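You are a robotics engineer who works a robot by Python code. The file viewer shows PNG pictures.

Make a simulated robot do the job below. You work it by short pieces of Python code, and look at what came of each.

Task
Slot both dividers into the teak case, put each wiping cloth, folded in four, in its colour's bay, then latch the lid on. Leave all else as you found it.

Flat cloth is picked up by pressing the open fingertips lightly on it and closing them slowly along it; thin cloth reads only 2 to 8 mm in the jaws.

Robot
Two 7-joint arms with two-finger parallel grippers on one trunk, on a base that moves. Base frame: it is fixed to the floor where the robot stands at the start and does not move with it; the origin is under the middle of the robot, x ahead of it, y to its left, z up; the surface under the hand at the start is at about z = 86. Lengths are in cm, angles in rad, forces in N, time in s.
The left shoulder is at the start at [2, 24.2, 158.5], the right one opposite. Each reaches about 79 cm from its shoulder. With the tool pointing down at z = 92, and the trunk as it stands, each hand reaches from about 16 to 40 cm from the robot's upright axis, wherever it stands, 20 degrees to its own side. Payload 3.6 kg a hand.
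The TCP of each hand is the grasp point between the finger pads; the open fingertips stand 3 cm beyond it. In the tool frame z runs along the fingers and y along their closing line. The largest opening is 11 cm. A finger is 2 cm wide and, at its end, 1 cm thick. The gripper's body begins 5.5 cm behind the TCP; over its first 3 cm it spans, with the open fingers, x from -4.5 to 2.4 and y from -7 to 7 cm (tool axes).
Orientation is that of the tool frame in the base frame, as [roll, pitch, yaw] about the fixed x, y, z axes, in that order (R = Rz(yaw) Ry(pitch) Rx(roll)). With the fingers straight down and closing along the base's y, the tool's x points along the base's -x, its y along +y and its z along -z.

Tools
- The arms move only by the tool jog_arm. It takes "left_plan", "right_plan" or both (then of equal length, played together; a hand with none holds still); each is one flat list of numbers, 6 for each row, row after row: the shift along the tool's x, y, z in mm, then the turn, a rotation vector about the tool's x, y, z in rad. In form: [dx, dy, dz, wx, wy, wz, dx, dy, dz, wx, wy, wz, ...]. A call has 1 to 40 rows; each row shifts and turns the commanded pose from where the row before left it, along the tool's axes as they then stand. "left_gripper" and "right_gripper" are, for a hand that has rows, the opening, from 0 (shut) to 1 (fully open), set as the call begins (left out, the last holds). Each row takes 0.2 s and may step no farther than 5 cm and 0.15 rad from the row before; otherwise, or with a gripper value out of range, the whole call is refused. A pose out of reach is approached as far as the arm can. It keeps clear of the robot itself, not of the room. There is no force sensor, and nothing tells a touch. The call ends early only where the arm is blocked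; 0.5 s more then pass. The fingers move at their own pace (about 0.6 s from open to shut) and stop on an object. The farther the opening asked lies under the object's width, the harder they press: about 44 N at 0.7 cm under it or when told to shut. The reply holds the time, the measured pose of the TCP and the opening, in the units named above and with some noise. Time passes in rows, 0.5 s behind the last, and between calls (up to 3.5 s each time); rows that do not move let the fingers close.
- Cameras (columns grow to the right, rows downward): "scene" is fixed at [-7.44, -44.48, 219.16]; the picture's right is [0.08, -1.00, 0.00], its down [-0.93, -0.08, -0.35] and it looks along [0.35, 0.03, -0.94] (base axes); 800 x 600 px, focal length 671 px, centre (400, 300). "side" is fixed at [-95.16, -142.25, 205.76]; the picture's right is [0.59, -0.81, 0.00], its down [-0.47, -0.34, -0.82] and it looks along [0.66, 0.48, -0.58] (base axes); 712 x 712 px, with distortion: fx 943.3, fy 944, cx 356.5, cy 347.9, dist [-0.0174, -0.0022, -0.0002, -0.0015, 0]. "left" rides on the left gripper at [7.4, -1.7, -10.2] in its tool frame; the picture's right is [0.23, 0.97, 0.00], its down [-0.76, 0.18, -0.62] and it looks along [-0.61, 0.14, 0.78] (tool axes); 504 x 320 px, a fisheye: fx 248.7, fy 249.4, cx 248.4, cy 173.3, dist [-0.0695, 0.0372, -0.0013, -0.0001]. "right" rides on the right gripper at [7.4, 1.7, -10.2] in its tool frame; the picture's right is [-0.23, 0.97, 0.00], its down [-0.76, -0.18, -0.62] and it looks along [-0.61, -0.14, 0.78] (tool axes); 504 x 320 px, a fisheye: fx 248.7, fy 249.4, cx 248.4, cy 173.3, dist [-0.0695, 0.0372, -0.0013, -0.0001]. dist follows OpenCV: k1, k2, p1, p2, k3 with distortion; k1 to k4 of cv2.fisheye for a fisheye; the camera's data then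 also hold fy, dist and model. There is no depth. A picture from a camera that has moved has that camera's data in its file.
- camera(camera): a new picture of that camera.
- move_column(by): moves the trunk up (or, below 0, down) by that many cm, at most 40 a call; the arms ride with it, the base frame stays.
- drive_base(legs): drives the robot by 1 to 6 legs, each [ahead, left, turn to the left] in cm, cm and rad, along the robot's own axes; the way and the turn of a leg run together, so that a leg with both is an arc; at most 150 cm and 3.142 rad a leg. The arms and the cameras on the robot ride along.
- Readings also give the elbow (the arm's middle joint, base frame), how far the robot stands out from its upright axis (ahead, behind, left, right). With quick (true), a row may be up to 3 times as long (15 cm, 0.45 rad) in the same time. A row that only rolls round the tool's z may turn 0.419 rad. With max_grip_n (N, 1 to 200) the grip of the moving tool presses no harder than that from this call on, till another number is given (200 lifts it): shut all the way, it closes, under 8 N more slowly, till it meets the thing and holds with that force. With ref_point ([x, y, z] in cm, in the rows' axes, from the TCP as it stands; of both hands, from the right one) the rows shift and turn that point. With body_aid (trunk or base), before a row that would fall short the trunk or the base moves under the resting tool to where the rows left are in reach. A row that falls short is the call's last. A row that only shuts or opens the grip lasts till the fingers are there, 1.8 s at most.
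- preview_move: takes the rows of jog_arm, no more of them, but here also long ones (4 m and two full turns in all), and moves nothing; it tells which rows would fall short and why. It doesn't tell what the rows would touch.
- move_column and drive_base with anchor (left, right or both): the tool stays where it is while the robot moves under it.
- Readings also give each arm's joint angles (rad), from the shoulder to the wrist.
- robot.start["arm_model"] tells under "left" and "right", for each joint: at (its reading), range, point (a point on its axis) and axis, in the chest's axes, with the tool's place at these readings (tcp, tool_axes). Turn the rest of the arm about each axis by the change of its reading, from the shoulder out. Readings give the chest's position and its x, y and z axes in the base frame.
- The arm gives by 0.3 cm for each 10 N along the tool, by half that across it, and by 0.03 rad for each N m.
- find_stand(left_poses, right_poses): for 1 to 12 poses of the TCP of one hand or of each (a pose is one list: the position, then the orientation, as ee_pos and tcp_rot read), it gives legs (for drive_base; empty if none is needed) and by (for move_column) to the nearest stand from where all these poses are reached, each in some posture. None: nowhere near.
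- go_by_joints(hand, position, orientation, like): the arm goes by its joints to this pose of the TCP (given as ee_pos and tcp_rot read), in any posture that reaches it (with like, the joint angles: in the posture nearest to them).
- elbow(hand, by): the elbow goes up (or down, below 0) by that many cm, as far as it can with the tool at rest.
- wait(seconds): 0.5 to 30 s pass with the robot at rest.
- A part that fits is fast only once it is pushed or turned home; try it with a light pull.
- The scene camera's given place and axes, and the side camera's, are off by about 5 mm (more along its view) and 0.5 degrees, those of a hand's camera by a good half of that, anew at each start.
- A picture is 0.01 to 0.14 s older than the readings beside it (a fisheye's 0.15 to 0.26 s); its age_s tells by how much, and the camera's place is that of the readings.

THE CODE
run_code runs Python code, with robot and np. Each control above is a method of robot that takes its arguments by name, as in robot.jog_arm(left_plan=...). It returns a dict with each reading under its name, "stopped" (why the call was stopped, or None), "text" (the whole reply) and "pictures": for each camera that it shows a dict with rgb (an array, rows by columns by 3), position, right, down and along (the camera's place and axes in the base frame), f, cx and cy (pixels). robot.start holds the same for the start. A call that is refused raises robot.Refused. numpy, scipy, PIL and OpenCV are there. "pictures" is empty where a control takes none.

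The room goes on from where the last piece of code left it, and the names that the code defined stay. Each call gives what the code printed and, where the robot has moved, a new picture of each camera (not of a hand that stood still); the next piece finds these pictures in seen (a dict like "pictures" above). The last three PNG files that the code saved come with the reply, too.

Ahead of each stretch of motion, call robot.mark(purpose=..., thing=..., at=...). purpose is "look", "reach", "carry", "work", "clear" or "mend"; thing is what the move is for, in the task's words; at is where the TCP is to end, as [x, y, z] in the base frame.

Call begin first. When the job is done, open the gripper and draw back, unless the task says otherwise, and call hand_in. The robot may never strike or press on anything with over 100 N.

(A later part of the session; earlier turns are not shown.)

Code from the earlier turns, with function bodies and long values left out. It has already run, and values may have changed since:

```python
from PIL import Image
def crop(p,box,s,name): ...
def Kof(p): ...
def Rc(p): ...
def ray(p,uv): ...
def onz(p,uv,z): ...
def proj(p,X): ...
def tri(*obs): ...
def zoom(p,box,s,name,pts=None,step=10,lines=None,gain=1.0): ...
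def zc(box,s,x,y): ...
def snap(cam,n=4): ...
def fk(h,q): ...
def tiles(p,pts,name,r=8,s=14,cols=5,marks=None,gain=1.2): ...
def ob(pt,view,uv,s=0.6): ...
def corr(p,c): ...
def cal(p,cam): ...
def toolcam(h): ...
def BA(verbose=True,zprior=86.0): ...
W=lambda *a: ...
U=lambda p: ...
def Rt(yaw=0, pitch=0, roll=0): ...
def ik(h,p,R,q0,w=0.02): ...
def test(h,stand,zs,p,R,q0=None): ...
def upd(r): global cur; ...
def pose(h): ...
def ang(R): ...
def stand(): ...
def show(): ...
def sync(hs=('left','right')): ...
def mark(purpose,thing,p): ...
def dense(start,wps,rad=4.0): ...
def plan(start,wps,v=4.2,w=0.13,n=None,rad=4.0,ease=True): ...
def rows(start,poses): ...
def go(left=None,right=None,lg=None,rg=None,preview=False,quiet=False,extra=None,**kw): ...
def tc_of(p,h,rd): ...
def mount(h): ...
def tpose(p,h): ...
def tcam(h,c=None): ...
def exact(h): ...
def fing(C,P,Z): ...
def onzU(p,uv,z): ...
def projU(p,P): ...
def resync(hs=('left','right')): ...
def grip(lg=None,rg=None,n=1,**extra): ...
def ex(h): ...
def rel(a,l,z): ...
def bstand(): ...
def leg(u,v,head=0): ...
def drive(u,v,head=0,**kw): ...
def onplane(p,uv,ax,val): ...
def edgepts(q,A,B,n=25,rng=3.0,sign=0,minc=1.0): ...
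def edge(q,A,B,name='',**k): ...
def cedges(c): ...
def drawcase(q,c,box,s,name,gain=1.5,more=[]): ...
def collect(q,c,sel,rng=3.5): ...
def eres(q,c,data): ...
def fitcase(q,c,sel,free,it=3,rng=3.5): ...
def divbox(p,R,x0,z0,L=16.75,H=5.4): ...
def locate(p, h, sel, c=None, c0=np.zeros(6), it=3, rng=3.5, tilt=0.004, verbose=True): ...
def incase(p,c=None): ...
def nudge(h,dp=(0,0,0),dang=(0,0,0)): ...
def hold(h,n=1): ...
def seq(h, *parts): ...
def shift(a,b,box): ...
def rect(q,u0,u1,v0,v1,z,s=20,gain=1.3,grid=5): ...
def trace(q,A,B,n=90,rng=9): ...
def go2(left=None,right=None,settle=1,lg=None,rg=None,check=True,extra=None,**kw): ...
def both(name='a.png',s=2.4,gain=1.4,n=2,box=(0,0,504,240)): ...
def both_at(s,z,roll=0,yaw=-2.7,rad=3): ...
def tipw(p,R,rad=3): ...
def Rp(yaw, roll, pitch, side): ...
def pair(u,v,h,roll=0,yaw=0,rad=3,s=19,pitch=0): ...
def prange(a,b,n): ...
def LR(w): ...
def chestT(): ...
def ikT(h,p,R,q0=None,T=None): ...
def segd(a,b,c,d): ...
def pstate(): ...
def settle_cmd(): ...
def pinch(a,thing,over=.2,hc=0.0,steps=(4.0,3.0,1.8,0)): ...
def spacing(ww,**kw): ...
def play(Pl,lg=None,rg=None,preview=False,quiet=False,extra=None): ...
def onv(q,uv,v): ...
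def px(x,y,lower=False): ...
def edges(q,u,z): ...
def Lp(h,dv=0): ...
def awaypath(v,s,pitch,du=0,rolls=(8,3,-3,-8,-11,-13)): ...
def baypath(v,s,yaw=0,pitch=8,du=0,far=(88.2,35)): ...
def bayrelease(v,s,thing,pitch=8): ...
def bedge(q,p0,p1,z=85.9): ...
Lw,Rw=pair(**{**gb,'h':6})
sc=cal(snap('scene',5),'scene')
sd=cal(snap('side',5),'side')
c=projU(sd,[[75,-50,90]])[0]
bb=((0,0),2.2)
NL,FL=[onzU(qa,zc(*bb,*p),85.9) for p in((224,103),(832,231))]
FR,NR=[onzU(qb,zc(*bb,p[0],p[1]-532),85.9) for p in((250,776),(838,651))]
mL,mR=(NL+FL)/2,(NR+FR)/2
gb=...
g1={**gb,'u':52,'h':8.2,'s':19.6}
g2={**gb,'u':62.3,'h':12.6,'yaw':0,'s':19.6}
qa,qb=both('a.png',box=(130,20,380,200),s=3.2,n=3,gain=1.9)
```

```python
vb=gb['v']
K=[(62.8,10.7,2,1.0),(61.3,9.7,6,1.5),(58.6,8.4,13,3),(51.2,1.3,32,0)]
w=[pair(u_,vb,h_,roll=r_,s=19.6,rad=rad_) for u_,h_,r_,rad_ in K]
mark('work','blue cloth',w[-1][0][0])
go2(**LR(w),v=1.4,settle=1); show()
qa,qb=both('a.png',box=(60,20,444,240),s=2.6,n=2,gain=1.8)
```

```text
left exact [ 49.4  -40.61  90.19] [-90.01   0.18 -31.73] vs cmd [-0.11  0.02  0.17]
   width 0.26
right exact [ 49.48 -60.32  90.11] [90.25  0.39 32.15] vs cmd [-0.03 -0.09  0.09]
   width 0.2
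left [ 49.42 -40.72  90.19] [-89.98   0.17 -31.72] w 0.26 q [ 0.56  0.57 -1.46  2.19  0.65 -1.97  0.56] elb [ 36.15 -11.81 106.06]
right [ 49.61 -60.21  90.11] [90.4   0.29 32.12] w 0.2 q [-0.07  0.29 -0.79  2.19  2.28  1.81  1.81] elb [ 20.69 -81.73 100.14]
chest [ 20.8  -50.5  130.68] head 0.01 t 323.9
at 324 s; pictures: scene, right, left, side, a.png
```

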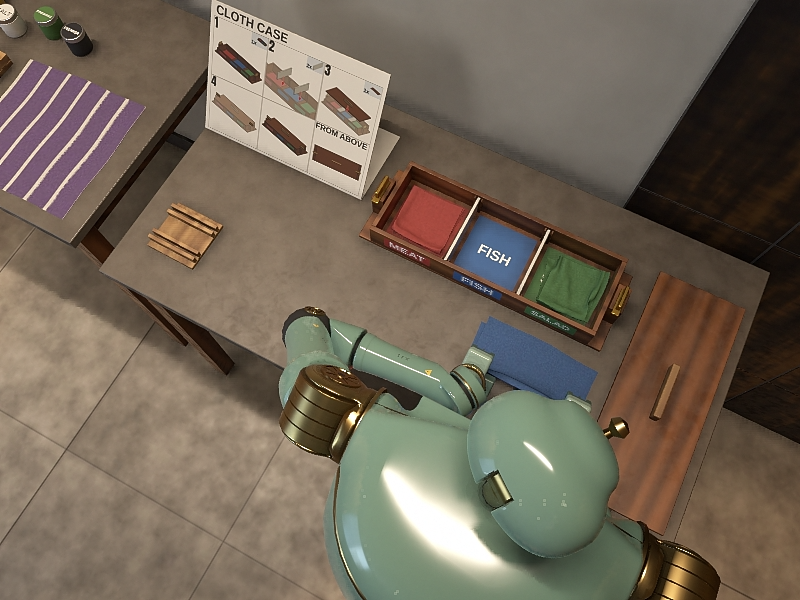

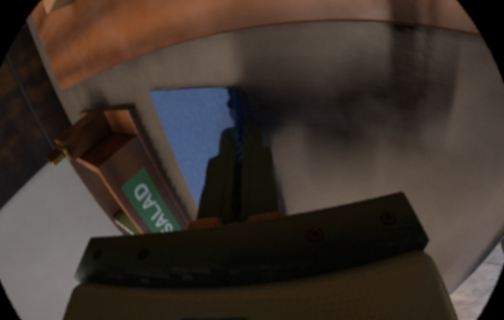

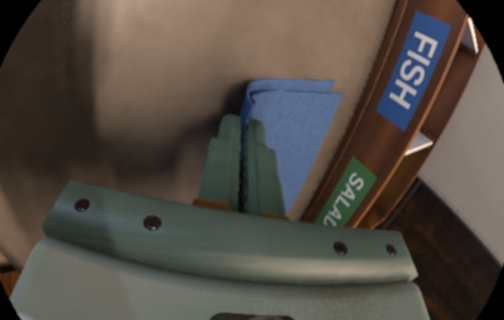

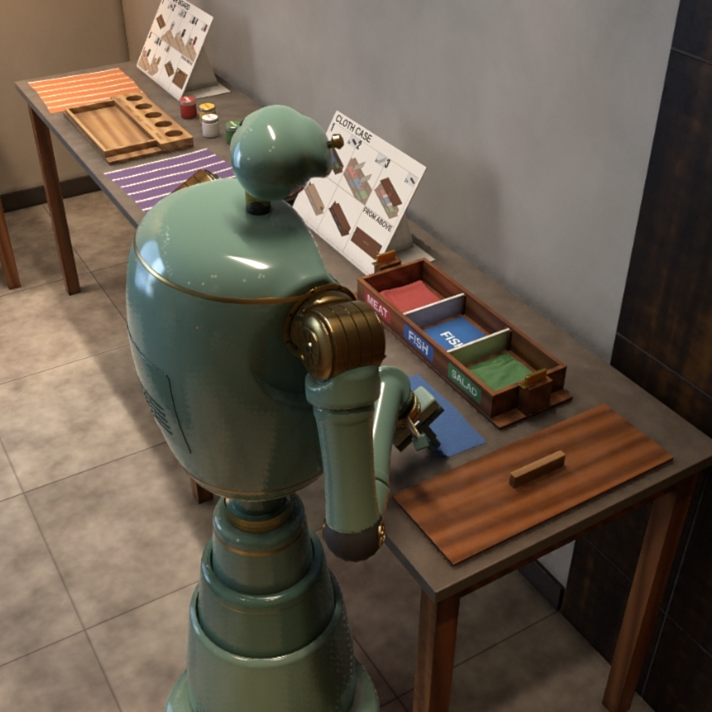

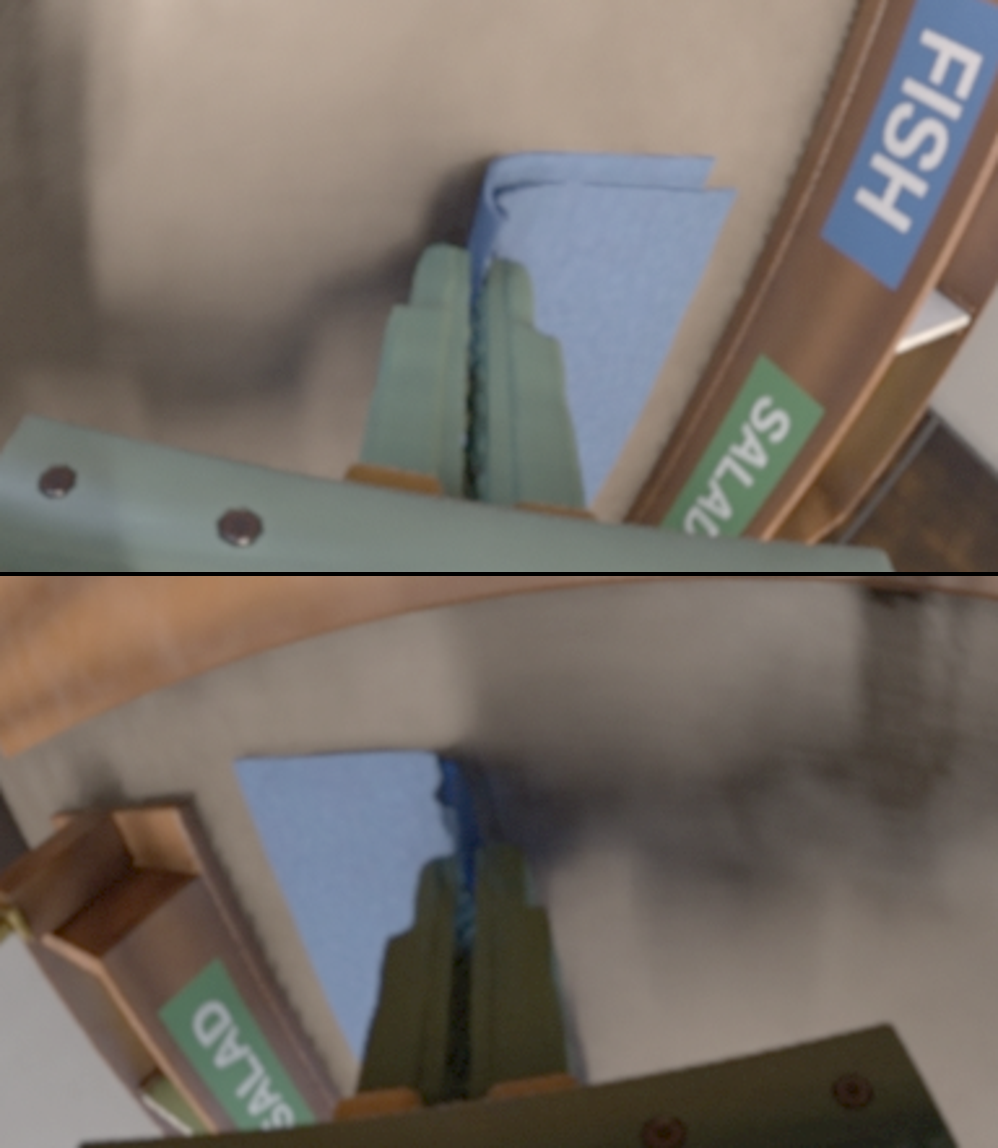

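```python
mark('clear','blue cloth',(50,-41,95))
play({h:hold(h) for h in('left','right')},lg=1.6,rg=1.6,quiet=True)
c0=dict(u=50.5,v=vb,h=6.0,roll=6,yaw=0,s=19.6,pitch=0)
c1=dict(u=55.5,v=vb,h=4.5,roll=0,yaw=90,s=8.6,pitch=8)
w=[pair(48.7,vb,2.2,roll=22,s=19.6,rad=1.5),pair(**c0)]
go2(**LR(w),v=2.0,w=.12,settle=0)
mark('reach','blue cloth',pair(**c1)[0][0])
cm=dict(u=54.3,v=vb,h=6.0,roll=2,yaw=45,s=14,pitch=5)
go2(**LR(prange(c0,cm,3)+prange(cm,c1,3)),v=3.2,w=.145,settle=2,lg=3,rg=3)
qa,qb=both('a.png',box=(20,20,484,230),s=2.4,n=3,gain=1.7)
ims=[rect(q,45,65,-66,-34,86.1,s=30,gain=1.7) for q in (qa,qb)]
im=Image.new('RGB',(ims[0].width,ims[0].height*2+4)); im.paste(ims[0],(0,0)); im.paste(ims[1],(0,ims[0].height+4)); im.save('b.png')
show()
```

```text
left exact [ 50.17 -40.84  95.31] [-90.13   0.18  -5.76] vs cmd [ 0.   -0.21  0.13]
   width 1.62
right exact [ 50.26 -60.17  95.27] [90.15  0.24  5.95] vs cmd [0.1  0.06 0.09]
   width 1.64
left exact [ 50.8  -50.44  93.75] [-0.26  7.73 -0.05] vs cmd [ 0.05 -0.01  0.08]
   width 3.02
right exact [ 60.36 -50.48  93.79] [179.78   7.94   0.15] vs cmd [ 0.11 -0.05  0.12]
   width 3.02
left [ 50.82 -50.38  93.78] [-0.31  7.79  0.09] w 3.02 q [ 0.71  0.2  -1.27  1.91  1.43 -2.33  2.25] elb [ 42.22 -22.96 106.37]
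right [ 60.24 -50.25  93.84] [179.84   7.96   0.03] w 3.02 q [ 0.69 -0.08 -0.76  1.37  2.59  2.57 -0.2 ] elb [ 42.32 -69.96 106.91]
chest [ 20.81 -50.5  130.73] head 0.01 t 329.1
at 329 s; pictures: scene, right, left, side, a.png, b.png
```

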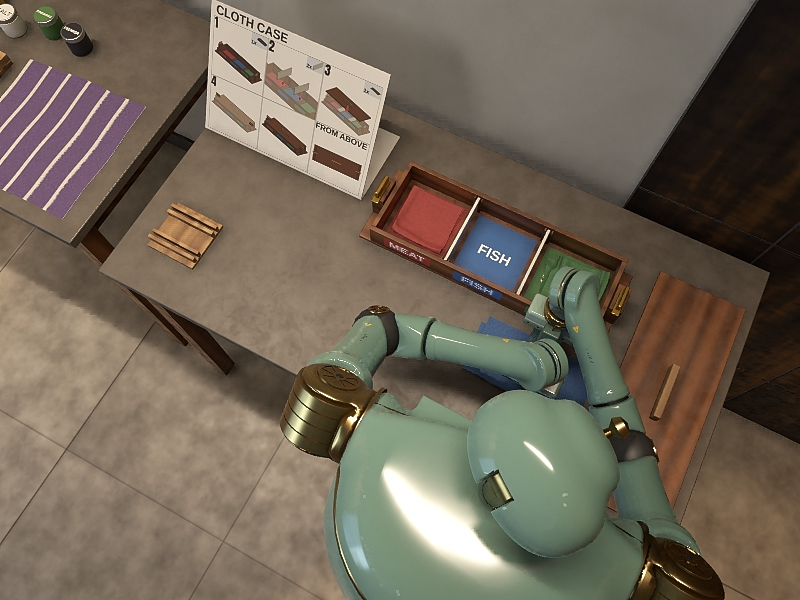

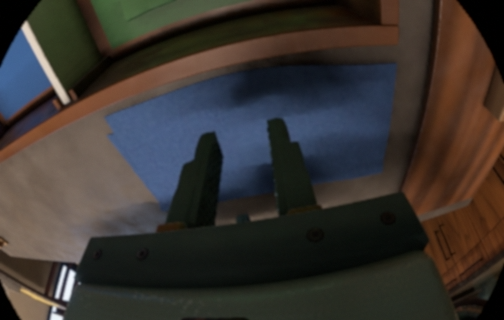

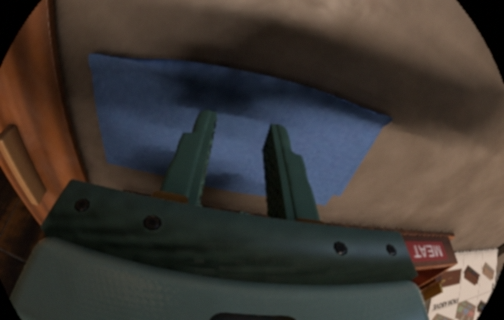

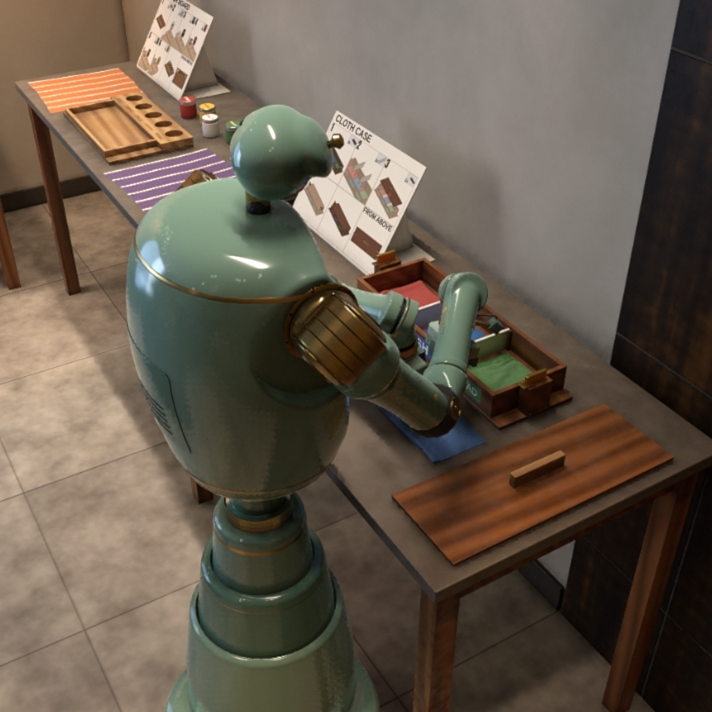

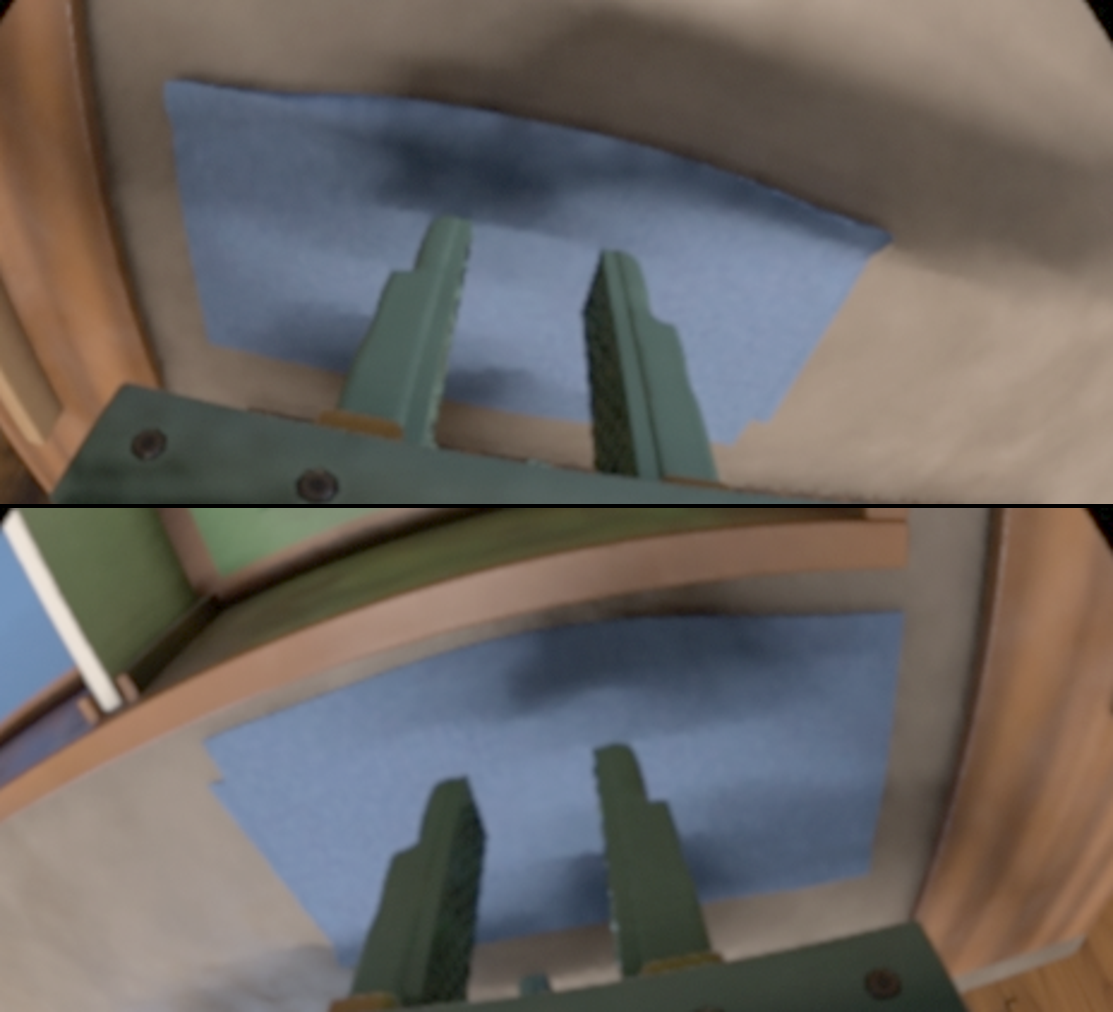

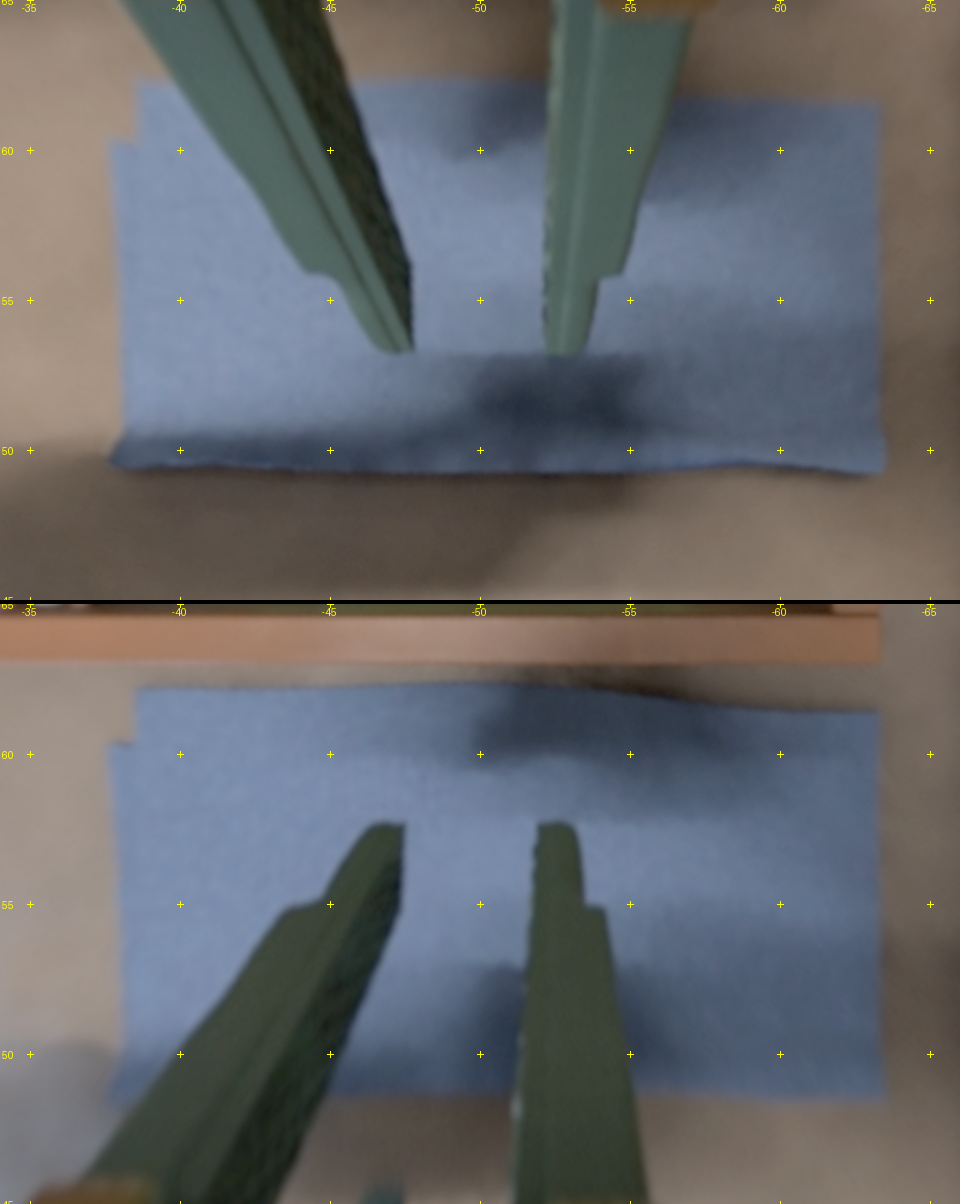

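```python
settle_cmd()
a1=dict(u=55.1,v=-50.85,h=1.0,roll=0,yaw=88.8,s=7.3,pitch=10.5)
pinch(a1,'blue cloth',over=.27,hc=.33)
qa,qb=both('a.png',box=(140,40,360,190),s=4,n=3,gain=1.8)
```

```text
left exact [ 50.76 -50.7   90.25] [-0.71 10.62 -0.13] vs cmd [-0.11  0.06  0.08]
   width 5.04
right exact [ 59.03 -50.8   90.15] [179.01  10.47   0.02] vs cmd [-0.3   0.14 -0.02]
   width 5.02
left exact [ 50.98 -50.86  89.32] [-1.15 10.74 -0.05] vs cmd [ 0.11 -0.1   0.11]
   width 5.04
right exact [ 59.51 -50.93  89.36] [179.02  10.6   -0.02] vs cmd [0.18 0.01 0.16]
   width 5.02
left exact [ 51.07 -50.84  89.37] [-1.35 10.53  0.25] vs cmd [ 0.2  -0.08  0.16]
right exact [ 59.49 -50.97  89.4 ] [179.01  10.32   0.11] vs cmd [ 0.16 -0.04  0.2 ]
0.3 0.37 343.2
at 343 s; pictures: scene, right, left, side, a.png
```

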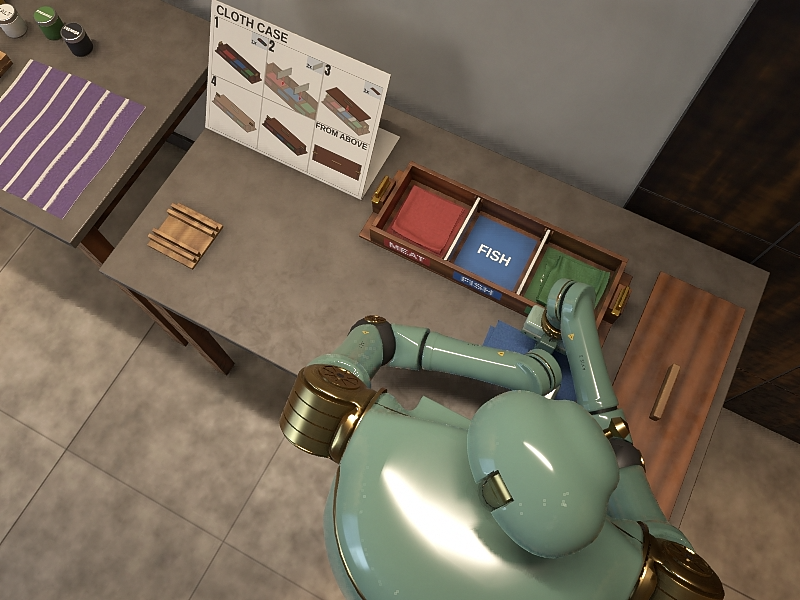

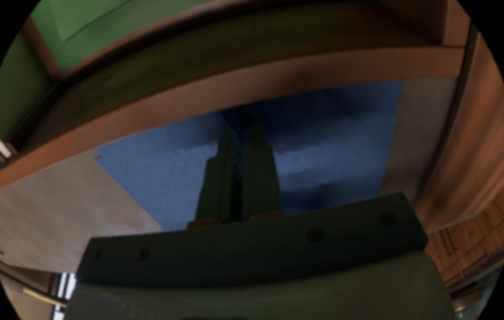

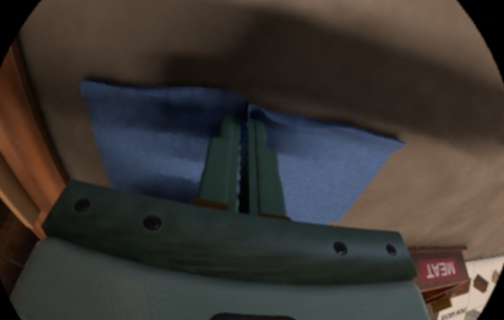

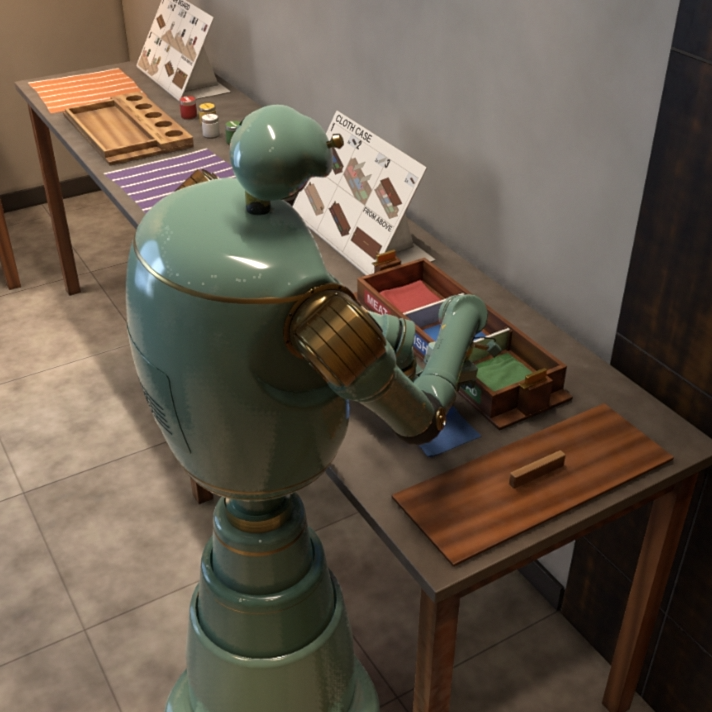

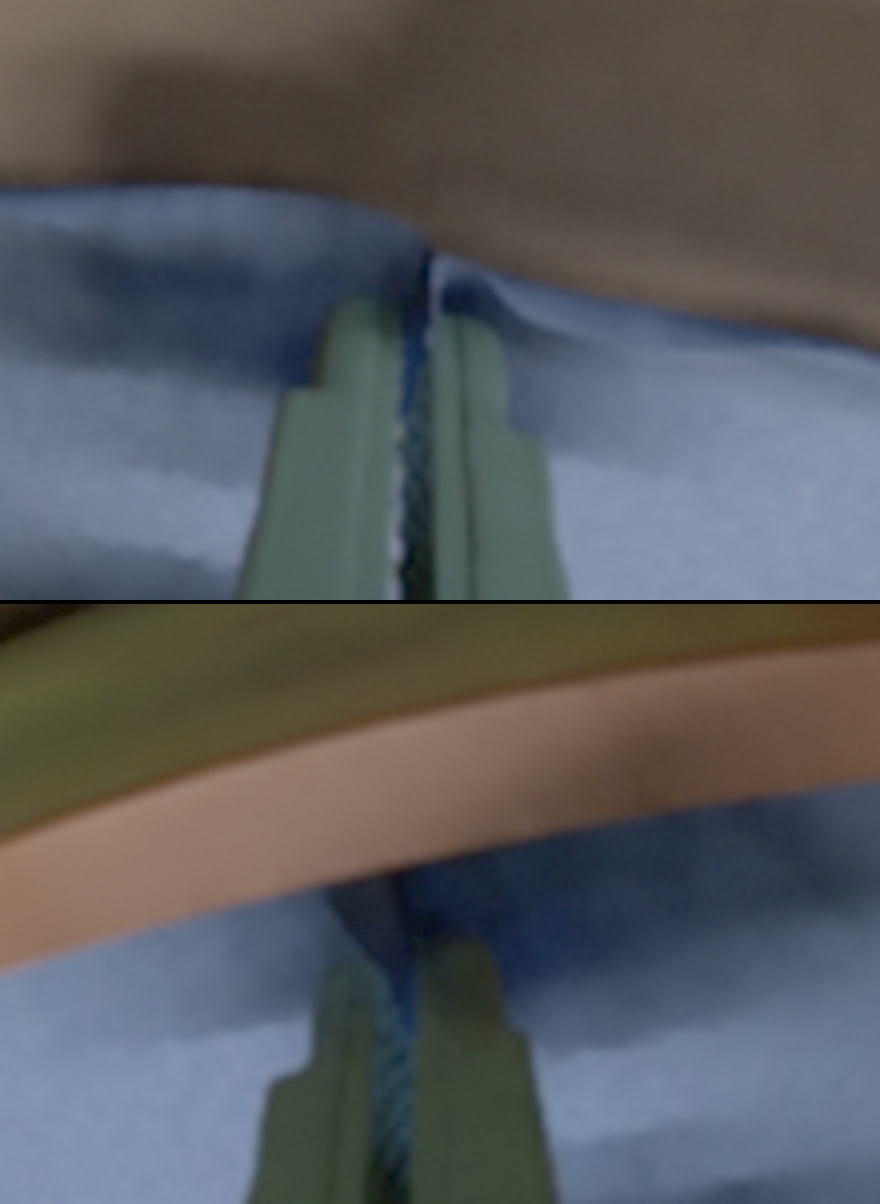

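```python
b0={**a1,'h':7.0}
mark('work','blue cloth',pair(**{**b0,'h':12.3})[0][0])
go2(**LR([pair(**b0)]),v=2.0,settle=1)
qa,qb=both('a.png',box=(120,10,380,200),s=3.2,n=3,gain=1.8)
```

```text
left exact [ 51.05 -50.9   96.2 ] [-1.41 10.43  0.24] vs cmd [ 0.19 -0.14  0.05]
   width 0.3
right exact [ 59.48 -51.1   96.27] [179.06  10.47   0.04] vs cmd [ 0.14 -0.16  0.13]
   width 0.35
at 345 s; pictures: scene, right, left, side, a.png
```

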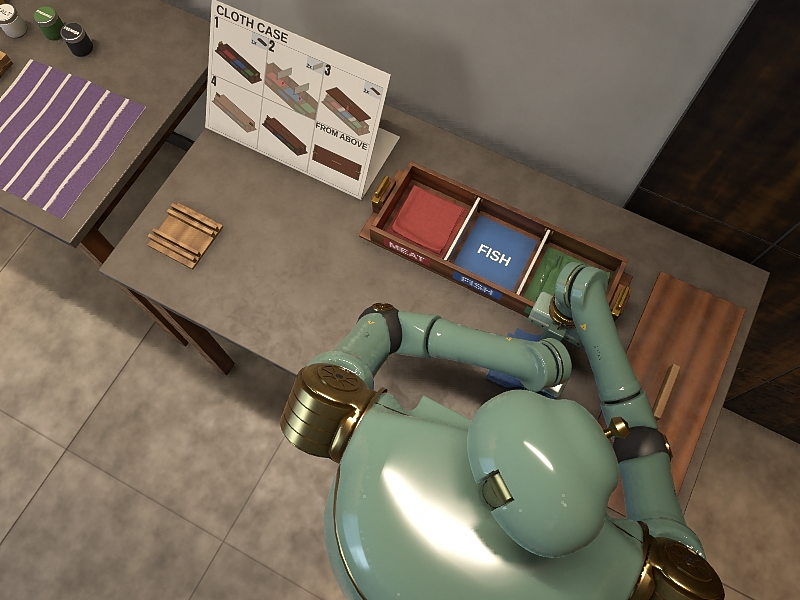

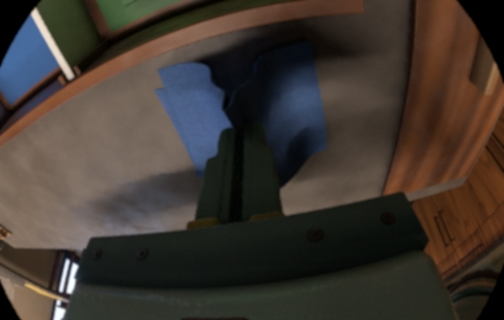

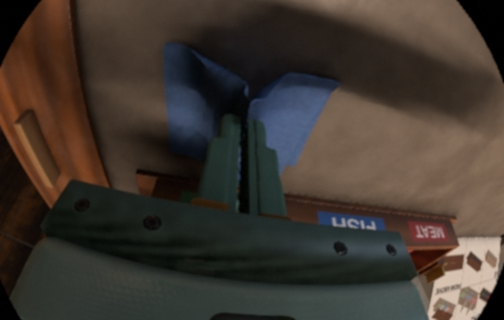

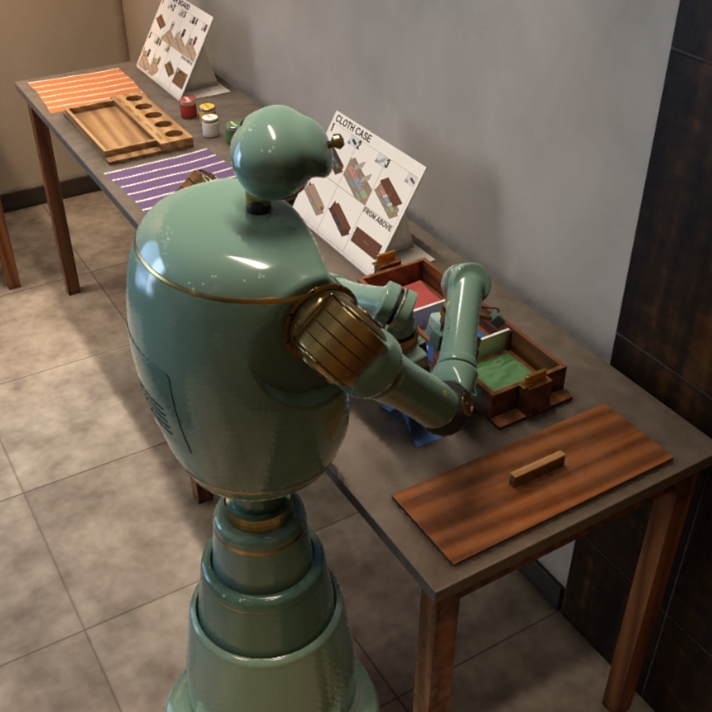

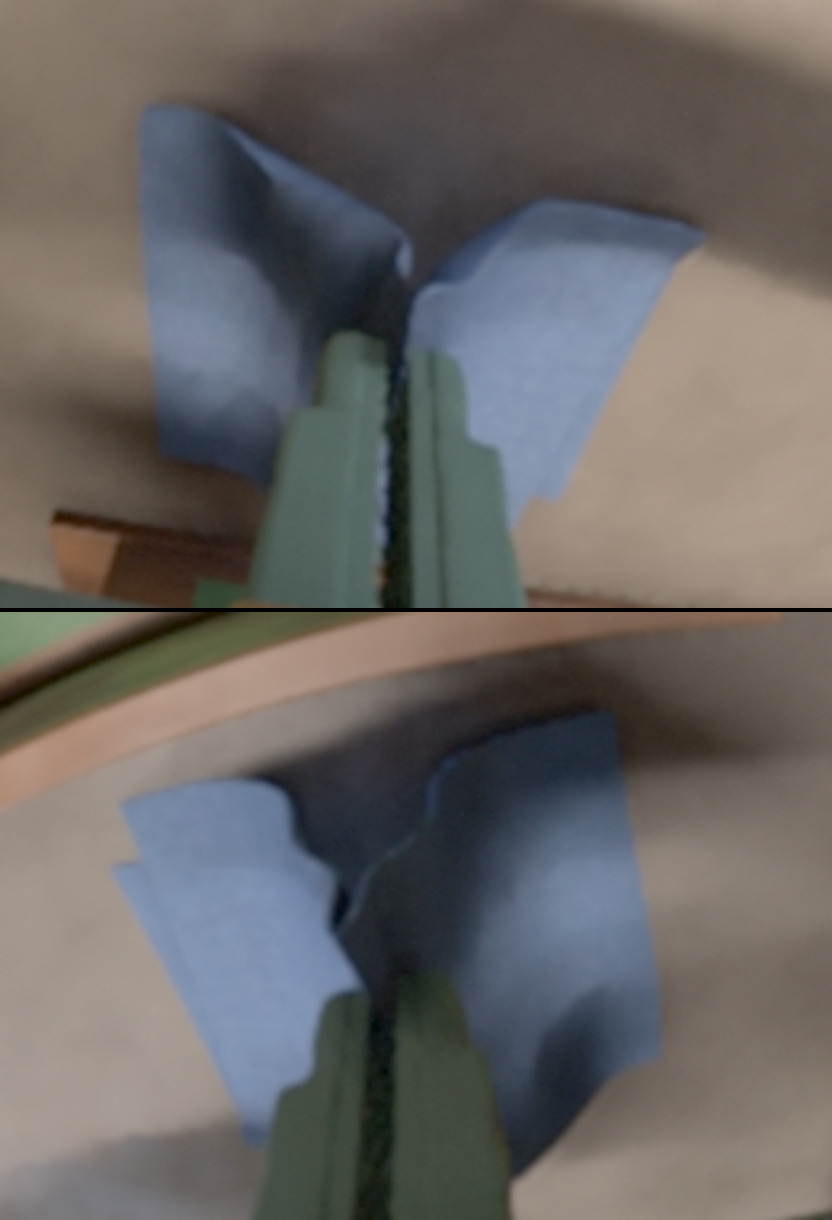

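```python
b1={**b0,'h':12.5,'u':55.6}
b2={**b0,'u':66,'v':-50.4,'h':18.4,'roll':25,'yaw':0}
bm={**b0,'u':59.5,'v':-50.6,'h':17.3,'roll':10,'yaw':50}
w=[pair(**b1)]+prange(b1,bm,3)+prange(bm,b2,3)
mark('carry','blue cloth',(66,-29,107))
go2(**LR(w),v=3.0,w=.14,settle=0)
r=drive(18.4,-32.7)
qa,qb=both('a.png',box=(60,0,444,220),s=2.7,n=3,gain=1.8)
```

```text
left exact [ 64.7  -46.26 107.2 ] [-94.69   9.41 -25.28] vs cmd [ 0.03 -0.1  -0.05]
   width 0.3
right exact [ 64.85 -54.55 107.18] [94.64  9.57 25.14] vs cmd [ 0.18  0.08 -0.07]
   width 0.36
left [ 64.44 -28.37 107.29] [-94.67   9.8  -25.42] w 0.3 q [ 0.91  0.33 -0.95  1.96  1.39 -2.15  0.28] elb [ 46.45  -0.87 111.9 ]
right [ 64.66 -36.83 107.3 ] [94.7   9.51 25.07] w 0.36 q [ 0.53 -0.14 -0.45  1.95  2.15  2.58  1.  ] elb [ 38.93 -51.15 104.45]
chest [ 20.37 -32.81 130.71] head 0.10 t 351.9
base [ 18.19 -32.81]
at 352 s; pictures: scene, right, left, side, a.png
```

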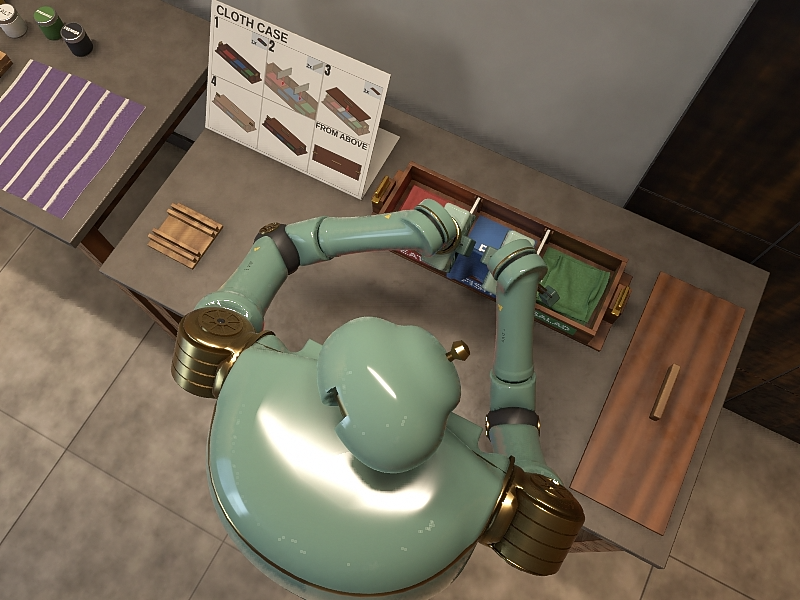

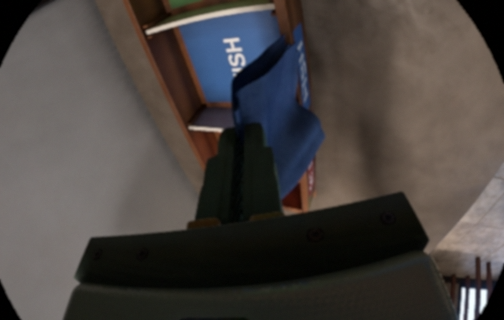

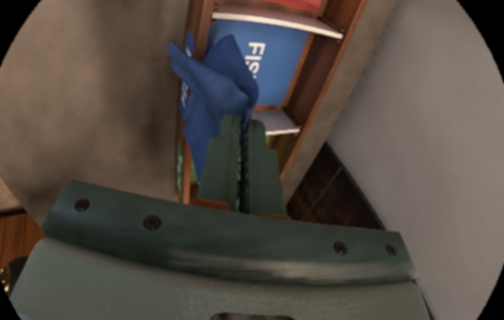

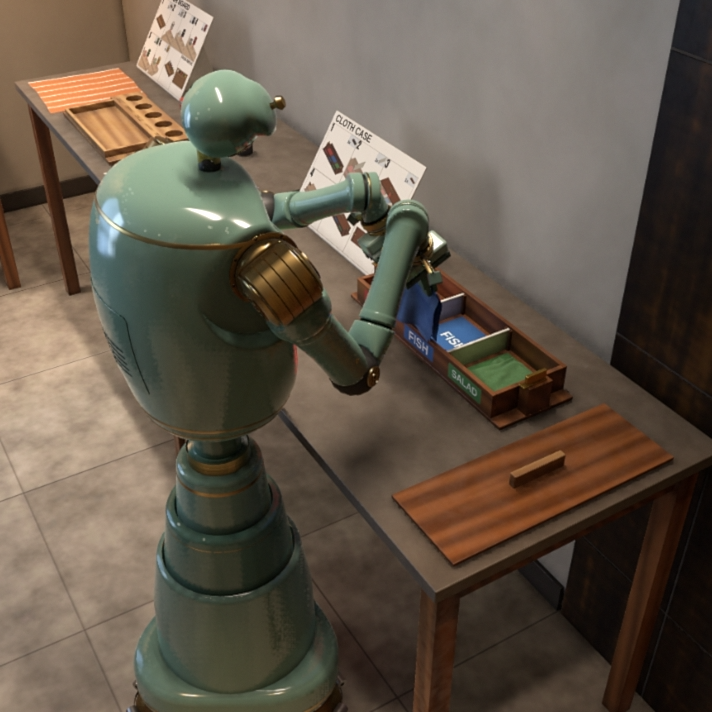

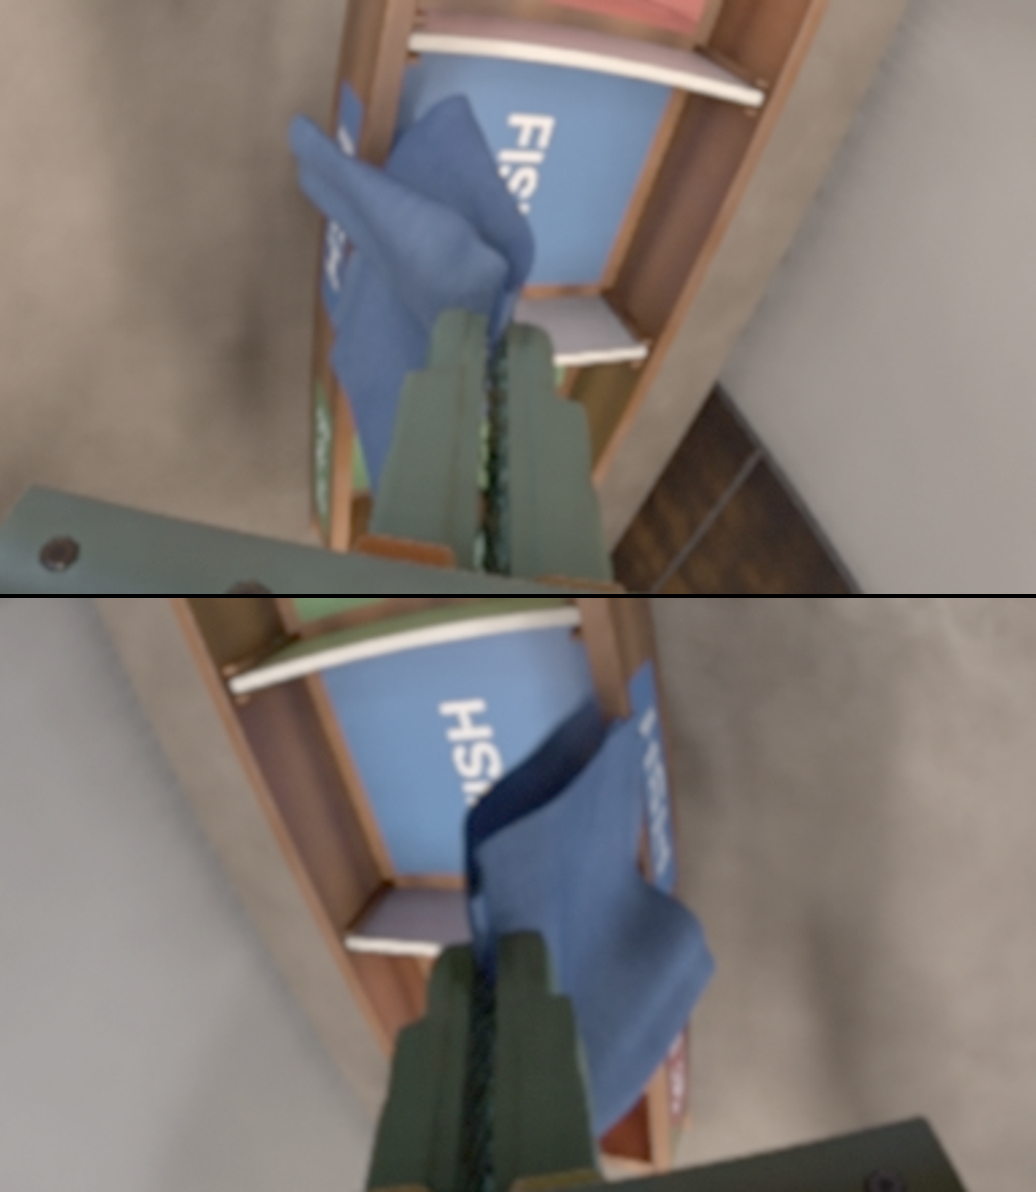

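```python
vbay=-32.65
w=baypath(vbay,7.3,0,10.5,0,(89.8,41))
mark('carry','blue cloth',w[-1][0][0])
go2(**LR(w[:3]),v=3.0,settle=1)
qa,qb=both('a.png',box=(0,0,504,220),s=2.2,n=3,gain=1.8)
sd=cal(snap('side',4),'side'); c=projU(sd,[[86,-33,95]])[0]; zoom(sd,(int(c[0])-70,int(c[1])-60,int(c[0])+60,int(c[1])+60),7,'t.png',step=10,gain=1.6)
```

```text
left exact [ 87.54 -28.29 103.14] [-97.13   8.27 -41.2 ] vs cmd [ 0.    0.13 -0.03]
   width 0.3
right exact [ 87.49 -36.87 102.95] [96.87  7.97 41.4 ] vs cmd [-0.05  0.02 -0.23]
   width 0.36
at 356 s; pictures: scene, right, left, side, a.png, t.png
```

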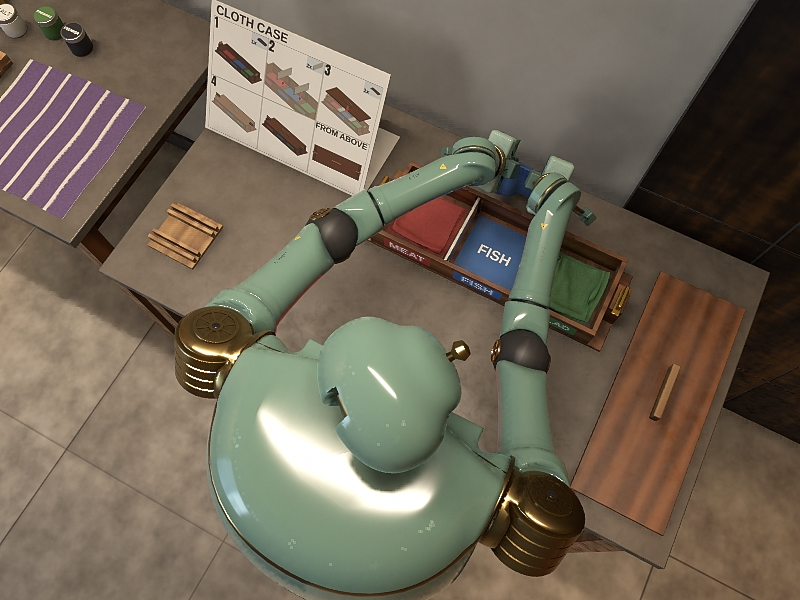

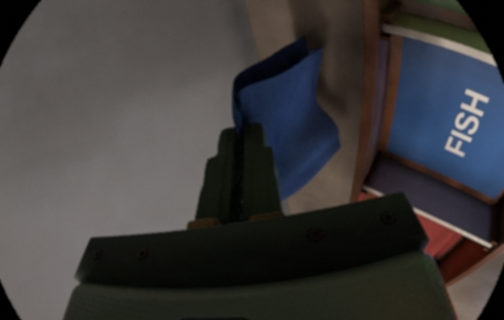

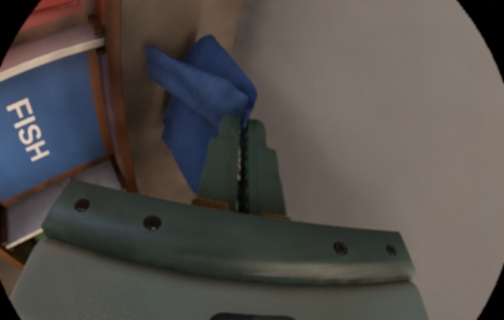

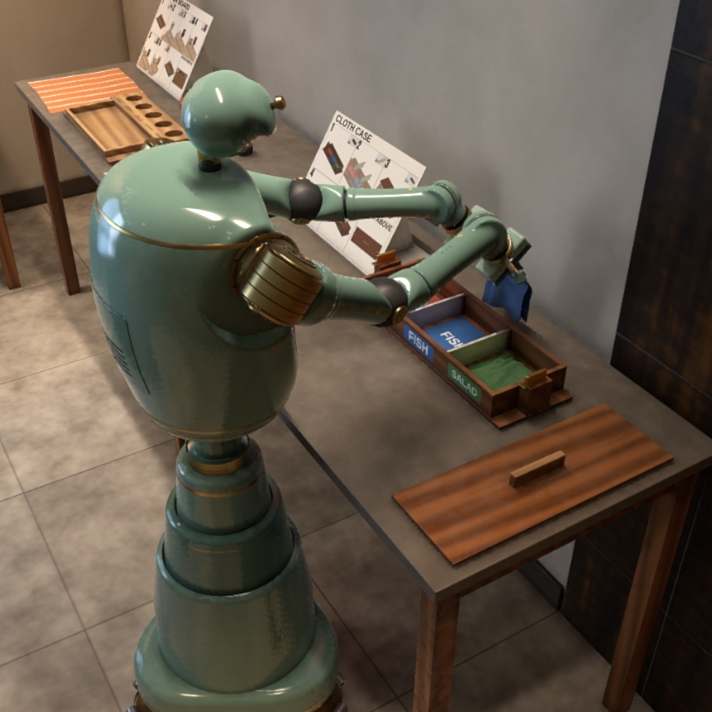

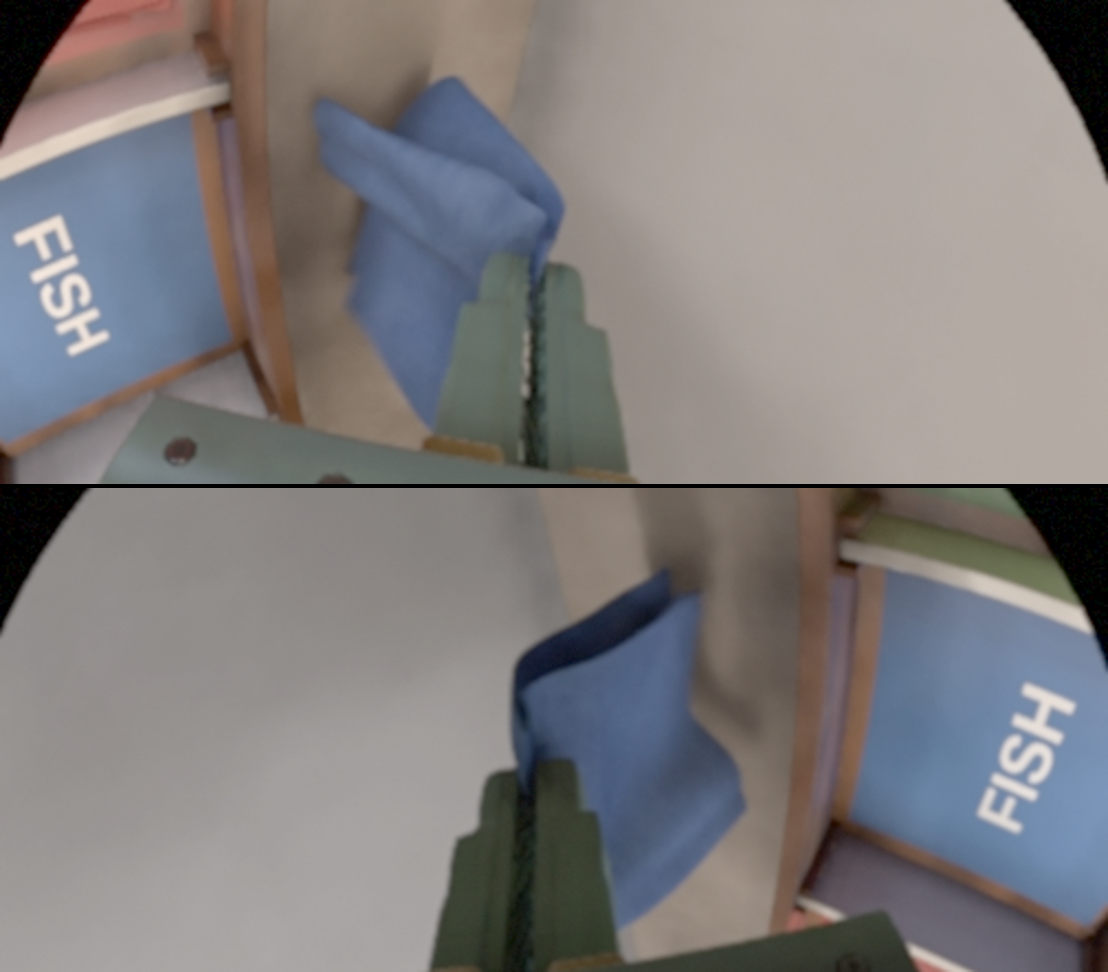

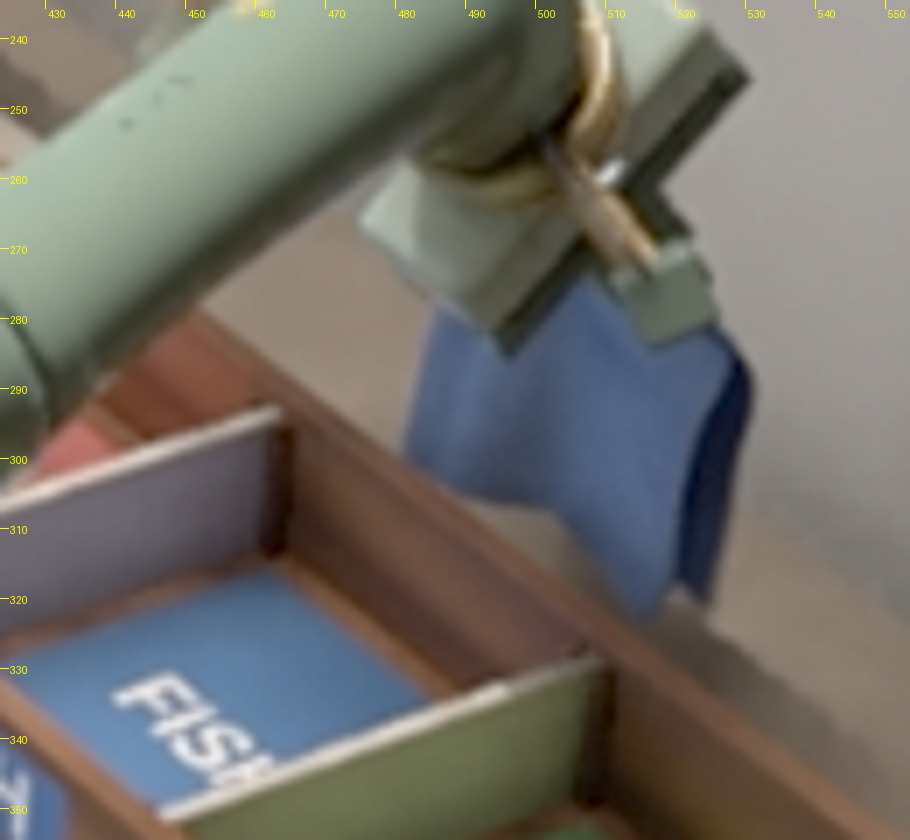

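```python
go2(**LR(w[3:]),v=1.4,settle=1)
qa,qb=both('a.png',box=(60,0,444,240),s=2.6,n=3,gain=1.9)
sc=cal(snap('scene',4),'scene'); c=projU(sc,[[75,-33,88]])[0]; zoom(sc,(int(c[0])-60,int(c[1])-60,int(c[0])+70,int(c[1])+60),7,'s.png',step=10,gain=1.5)
```

```text
left exact [ 70.58 -28.36  91.46] [-93.61  10.01 -18.33] vs cmd [0.06 0.06 0.07]
   width 0.29
right exact [ 70.55 -37.02  91.47] [93.05 10.16 18.29] vs cmd [ 0.03 -0.14  0.08]
   width 0.36
at 361 s; pictures: scene, right, left, side, a.png, s.png
```

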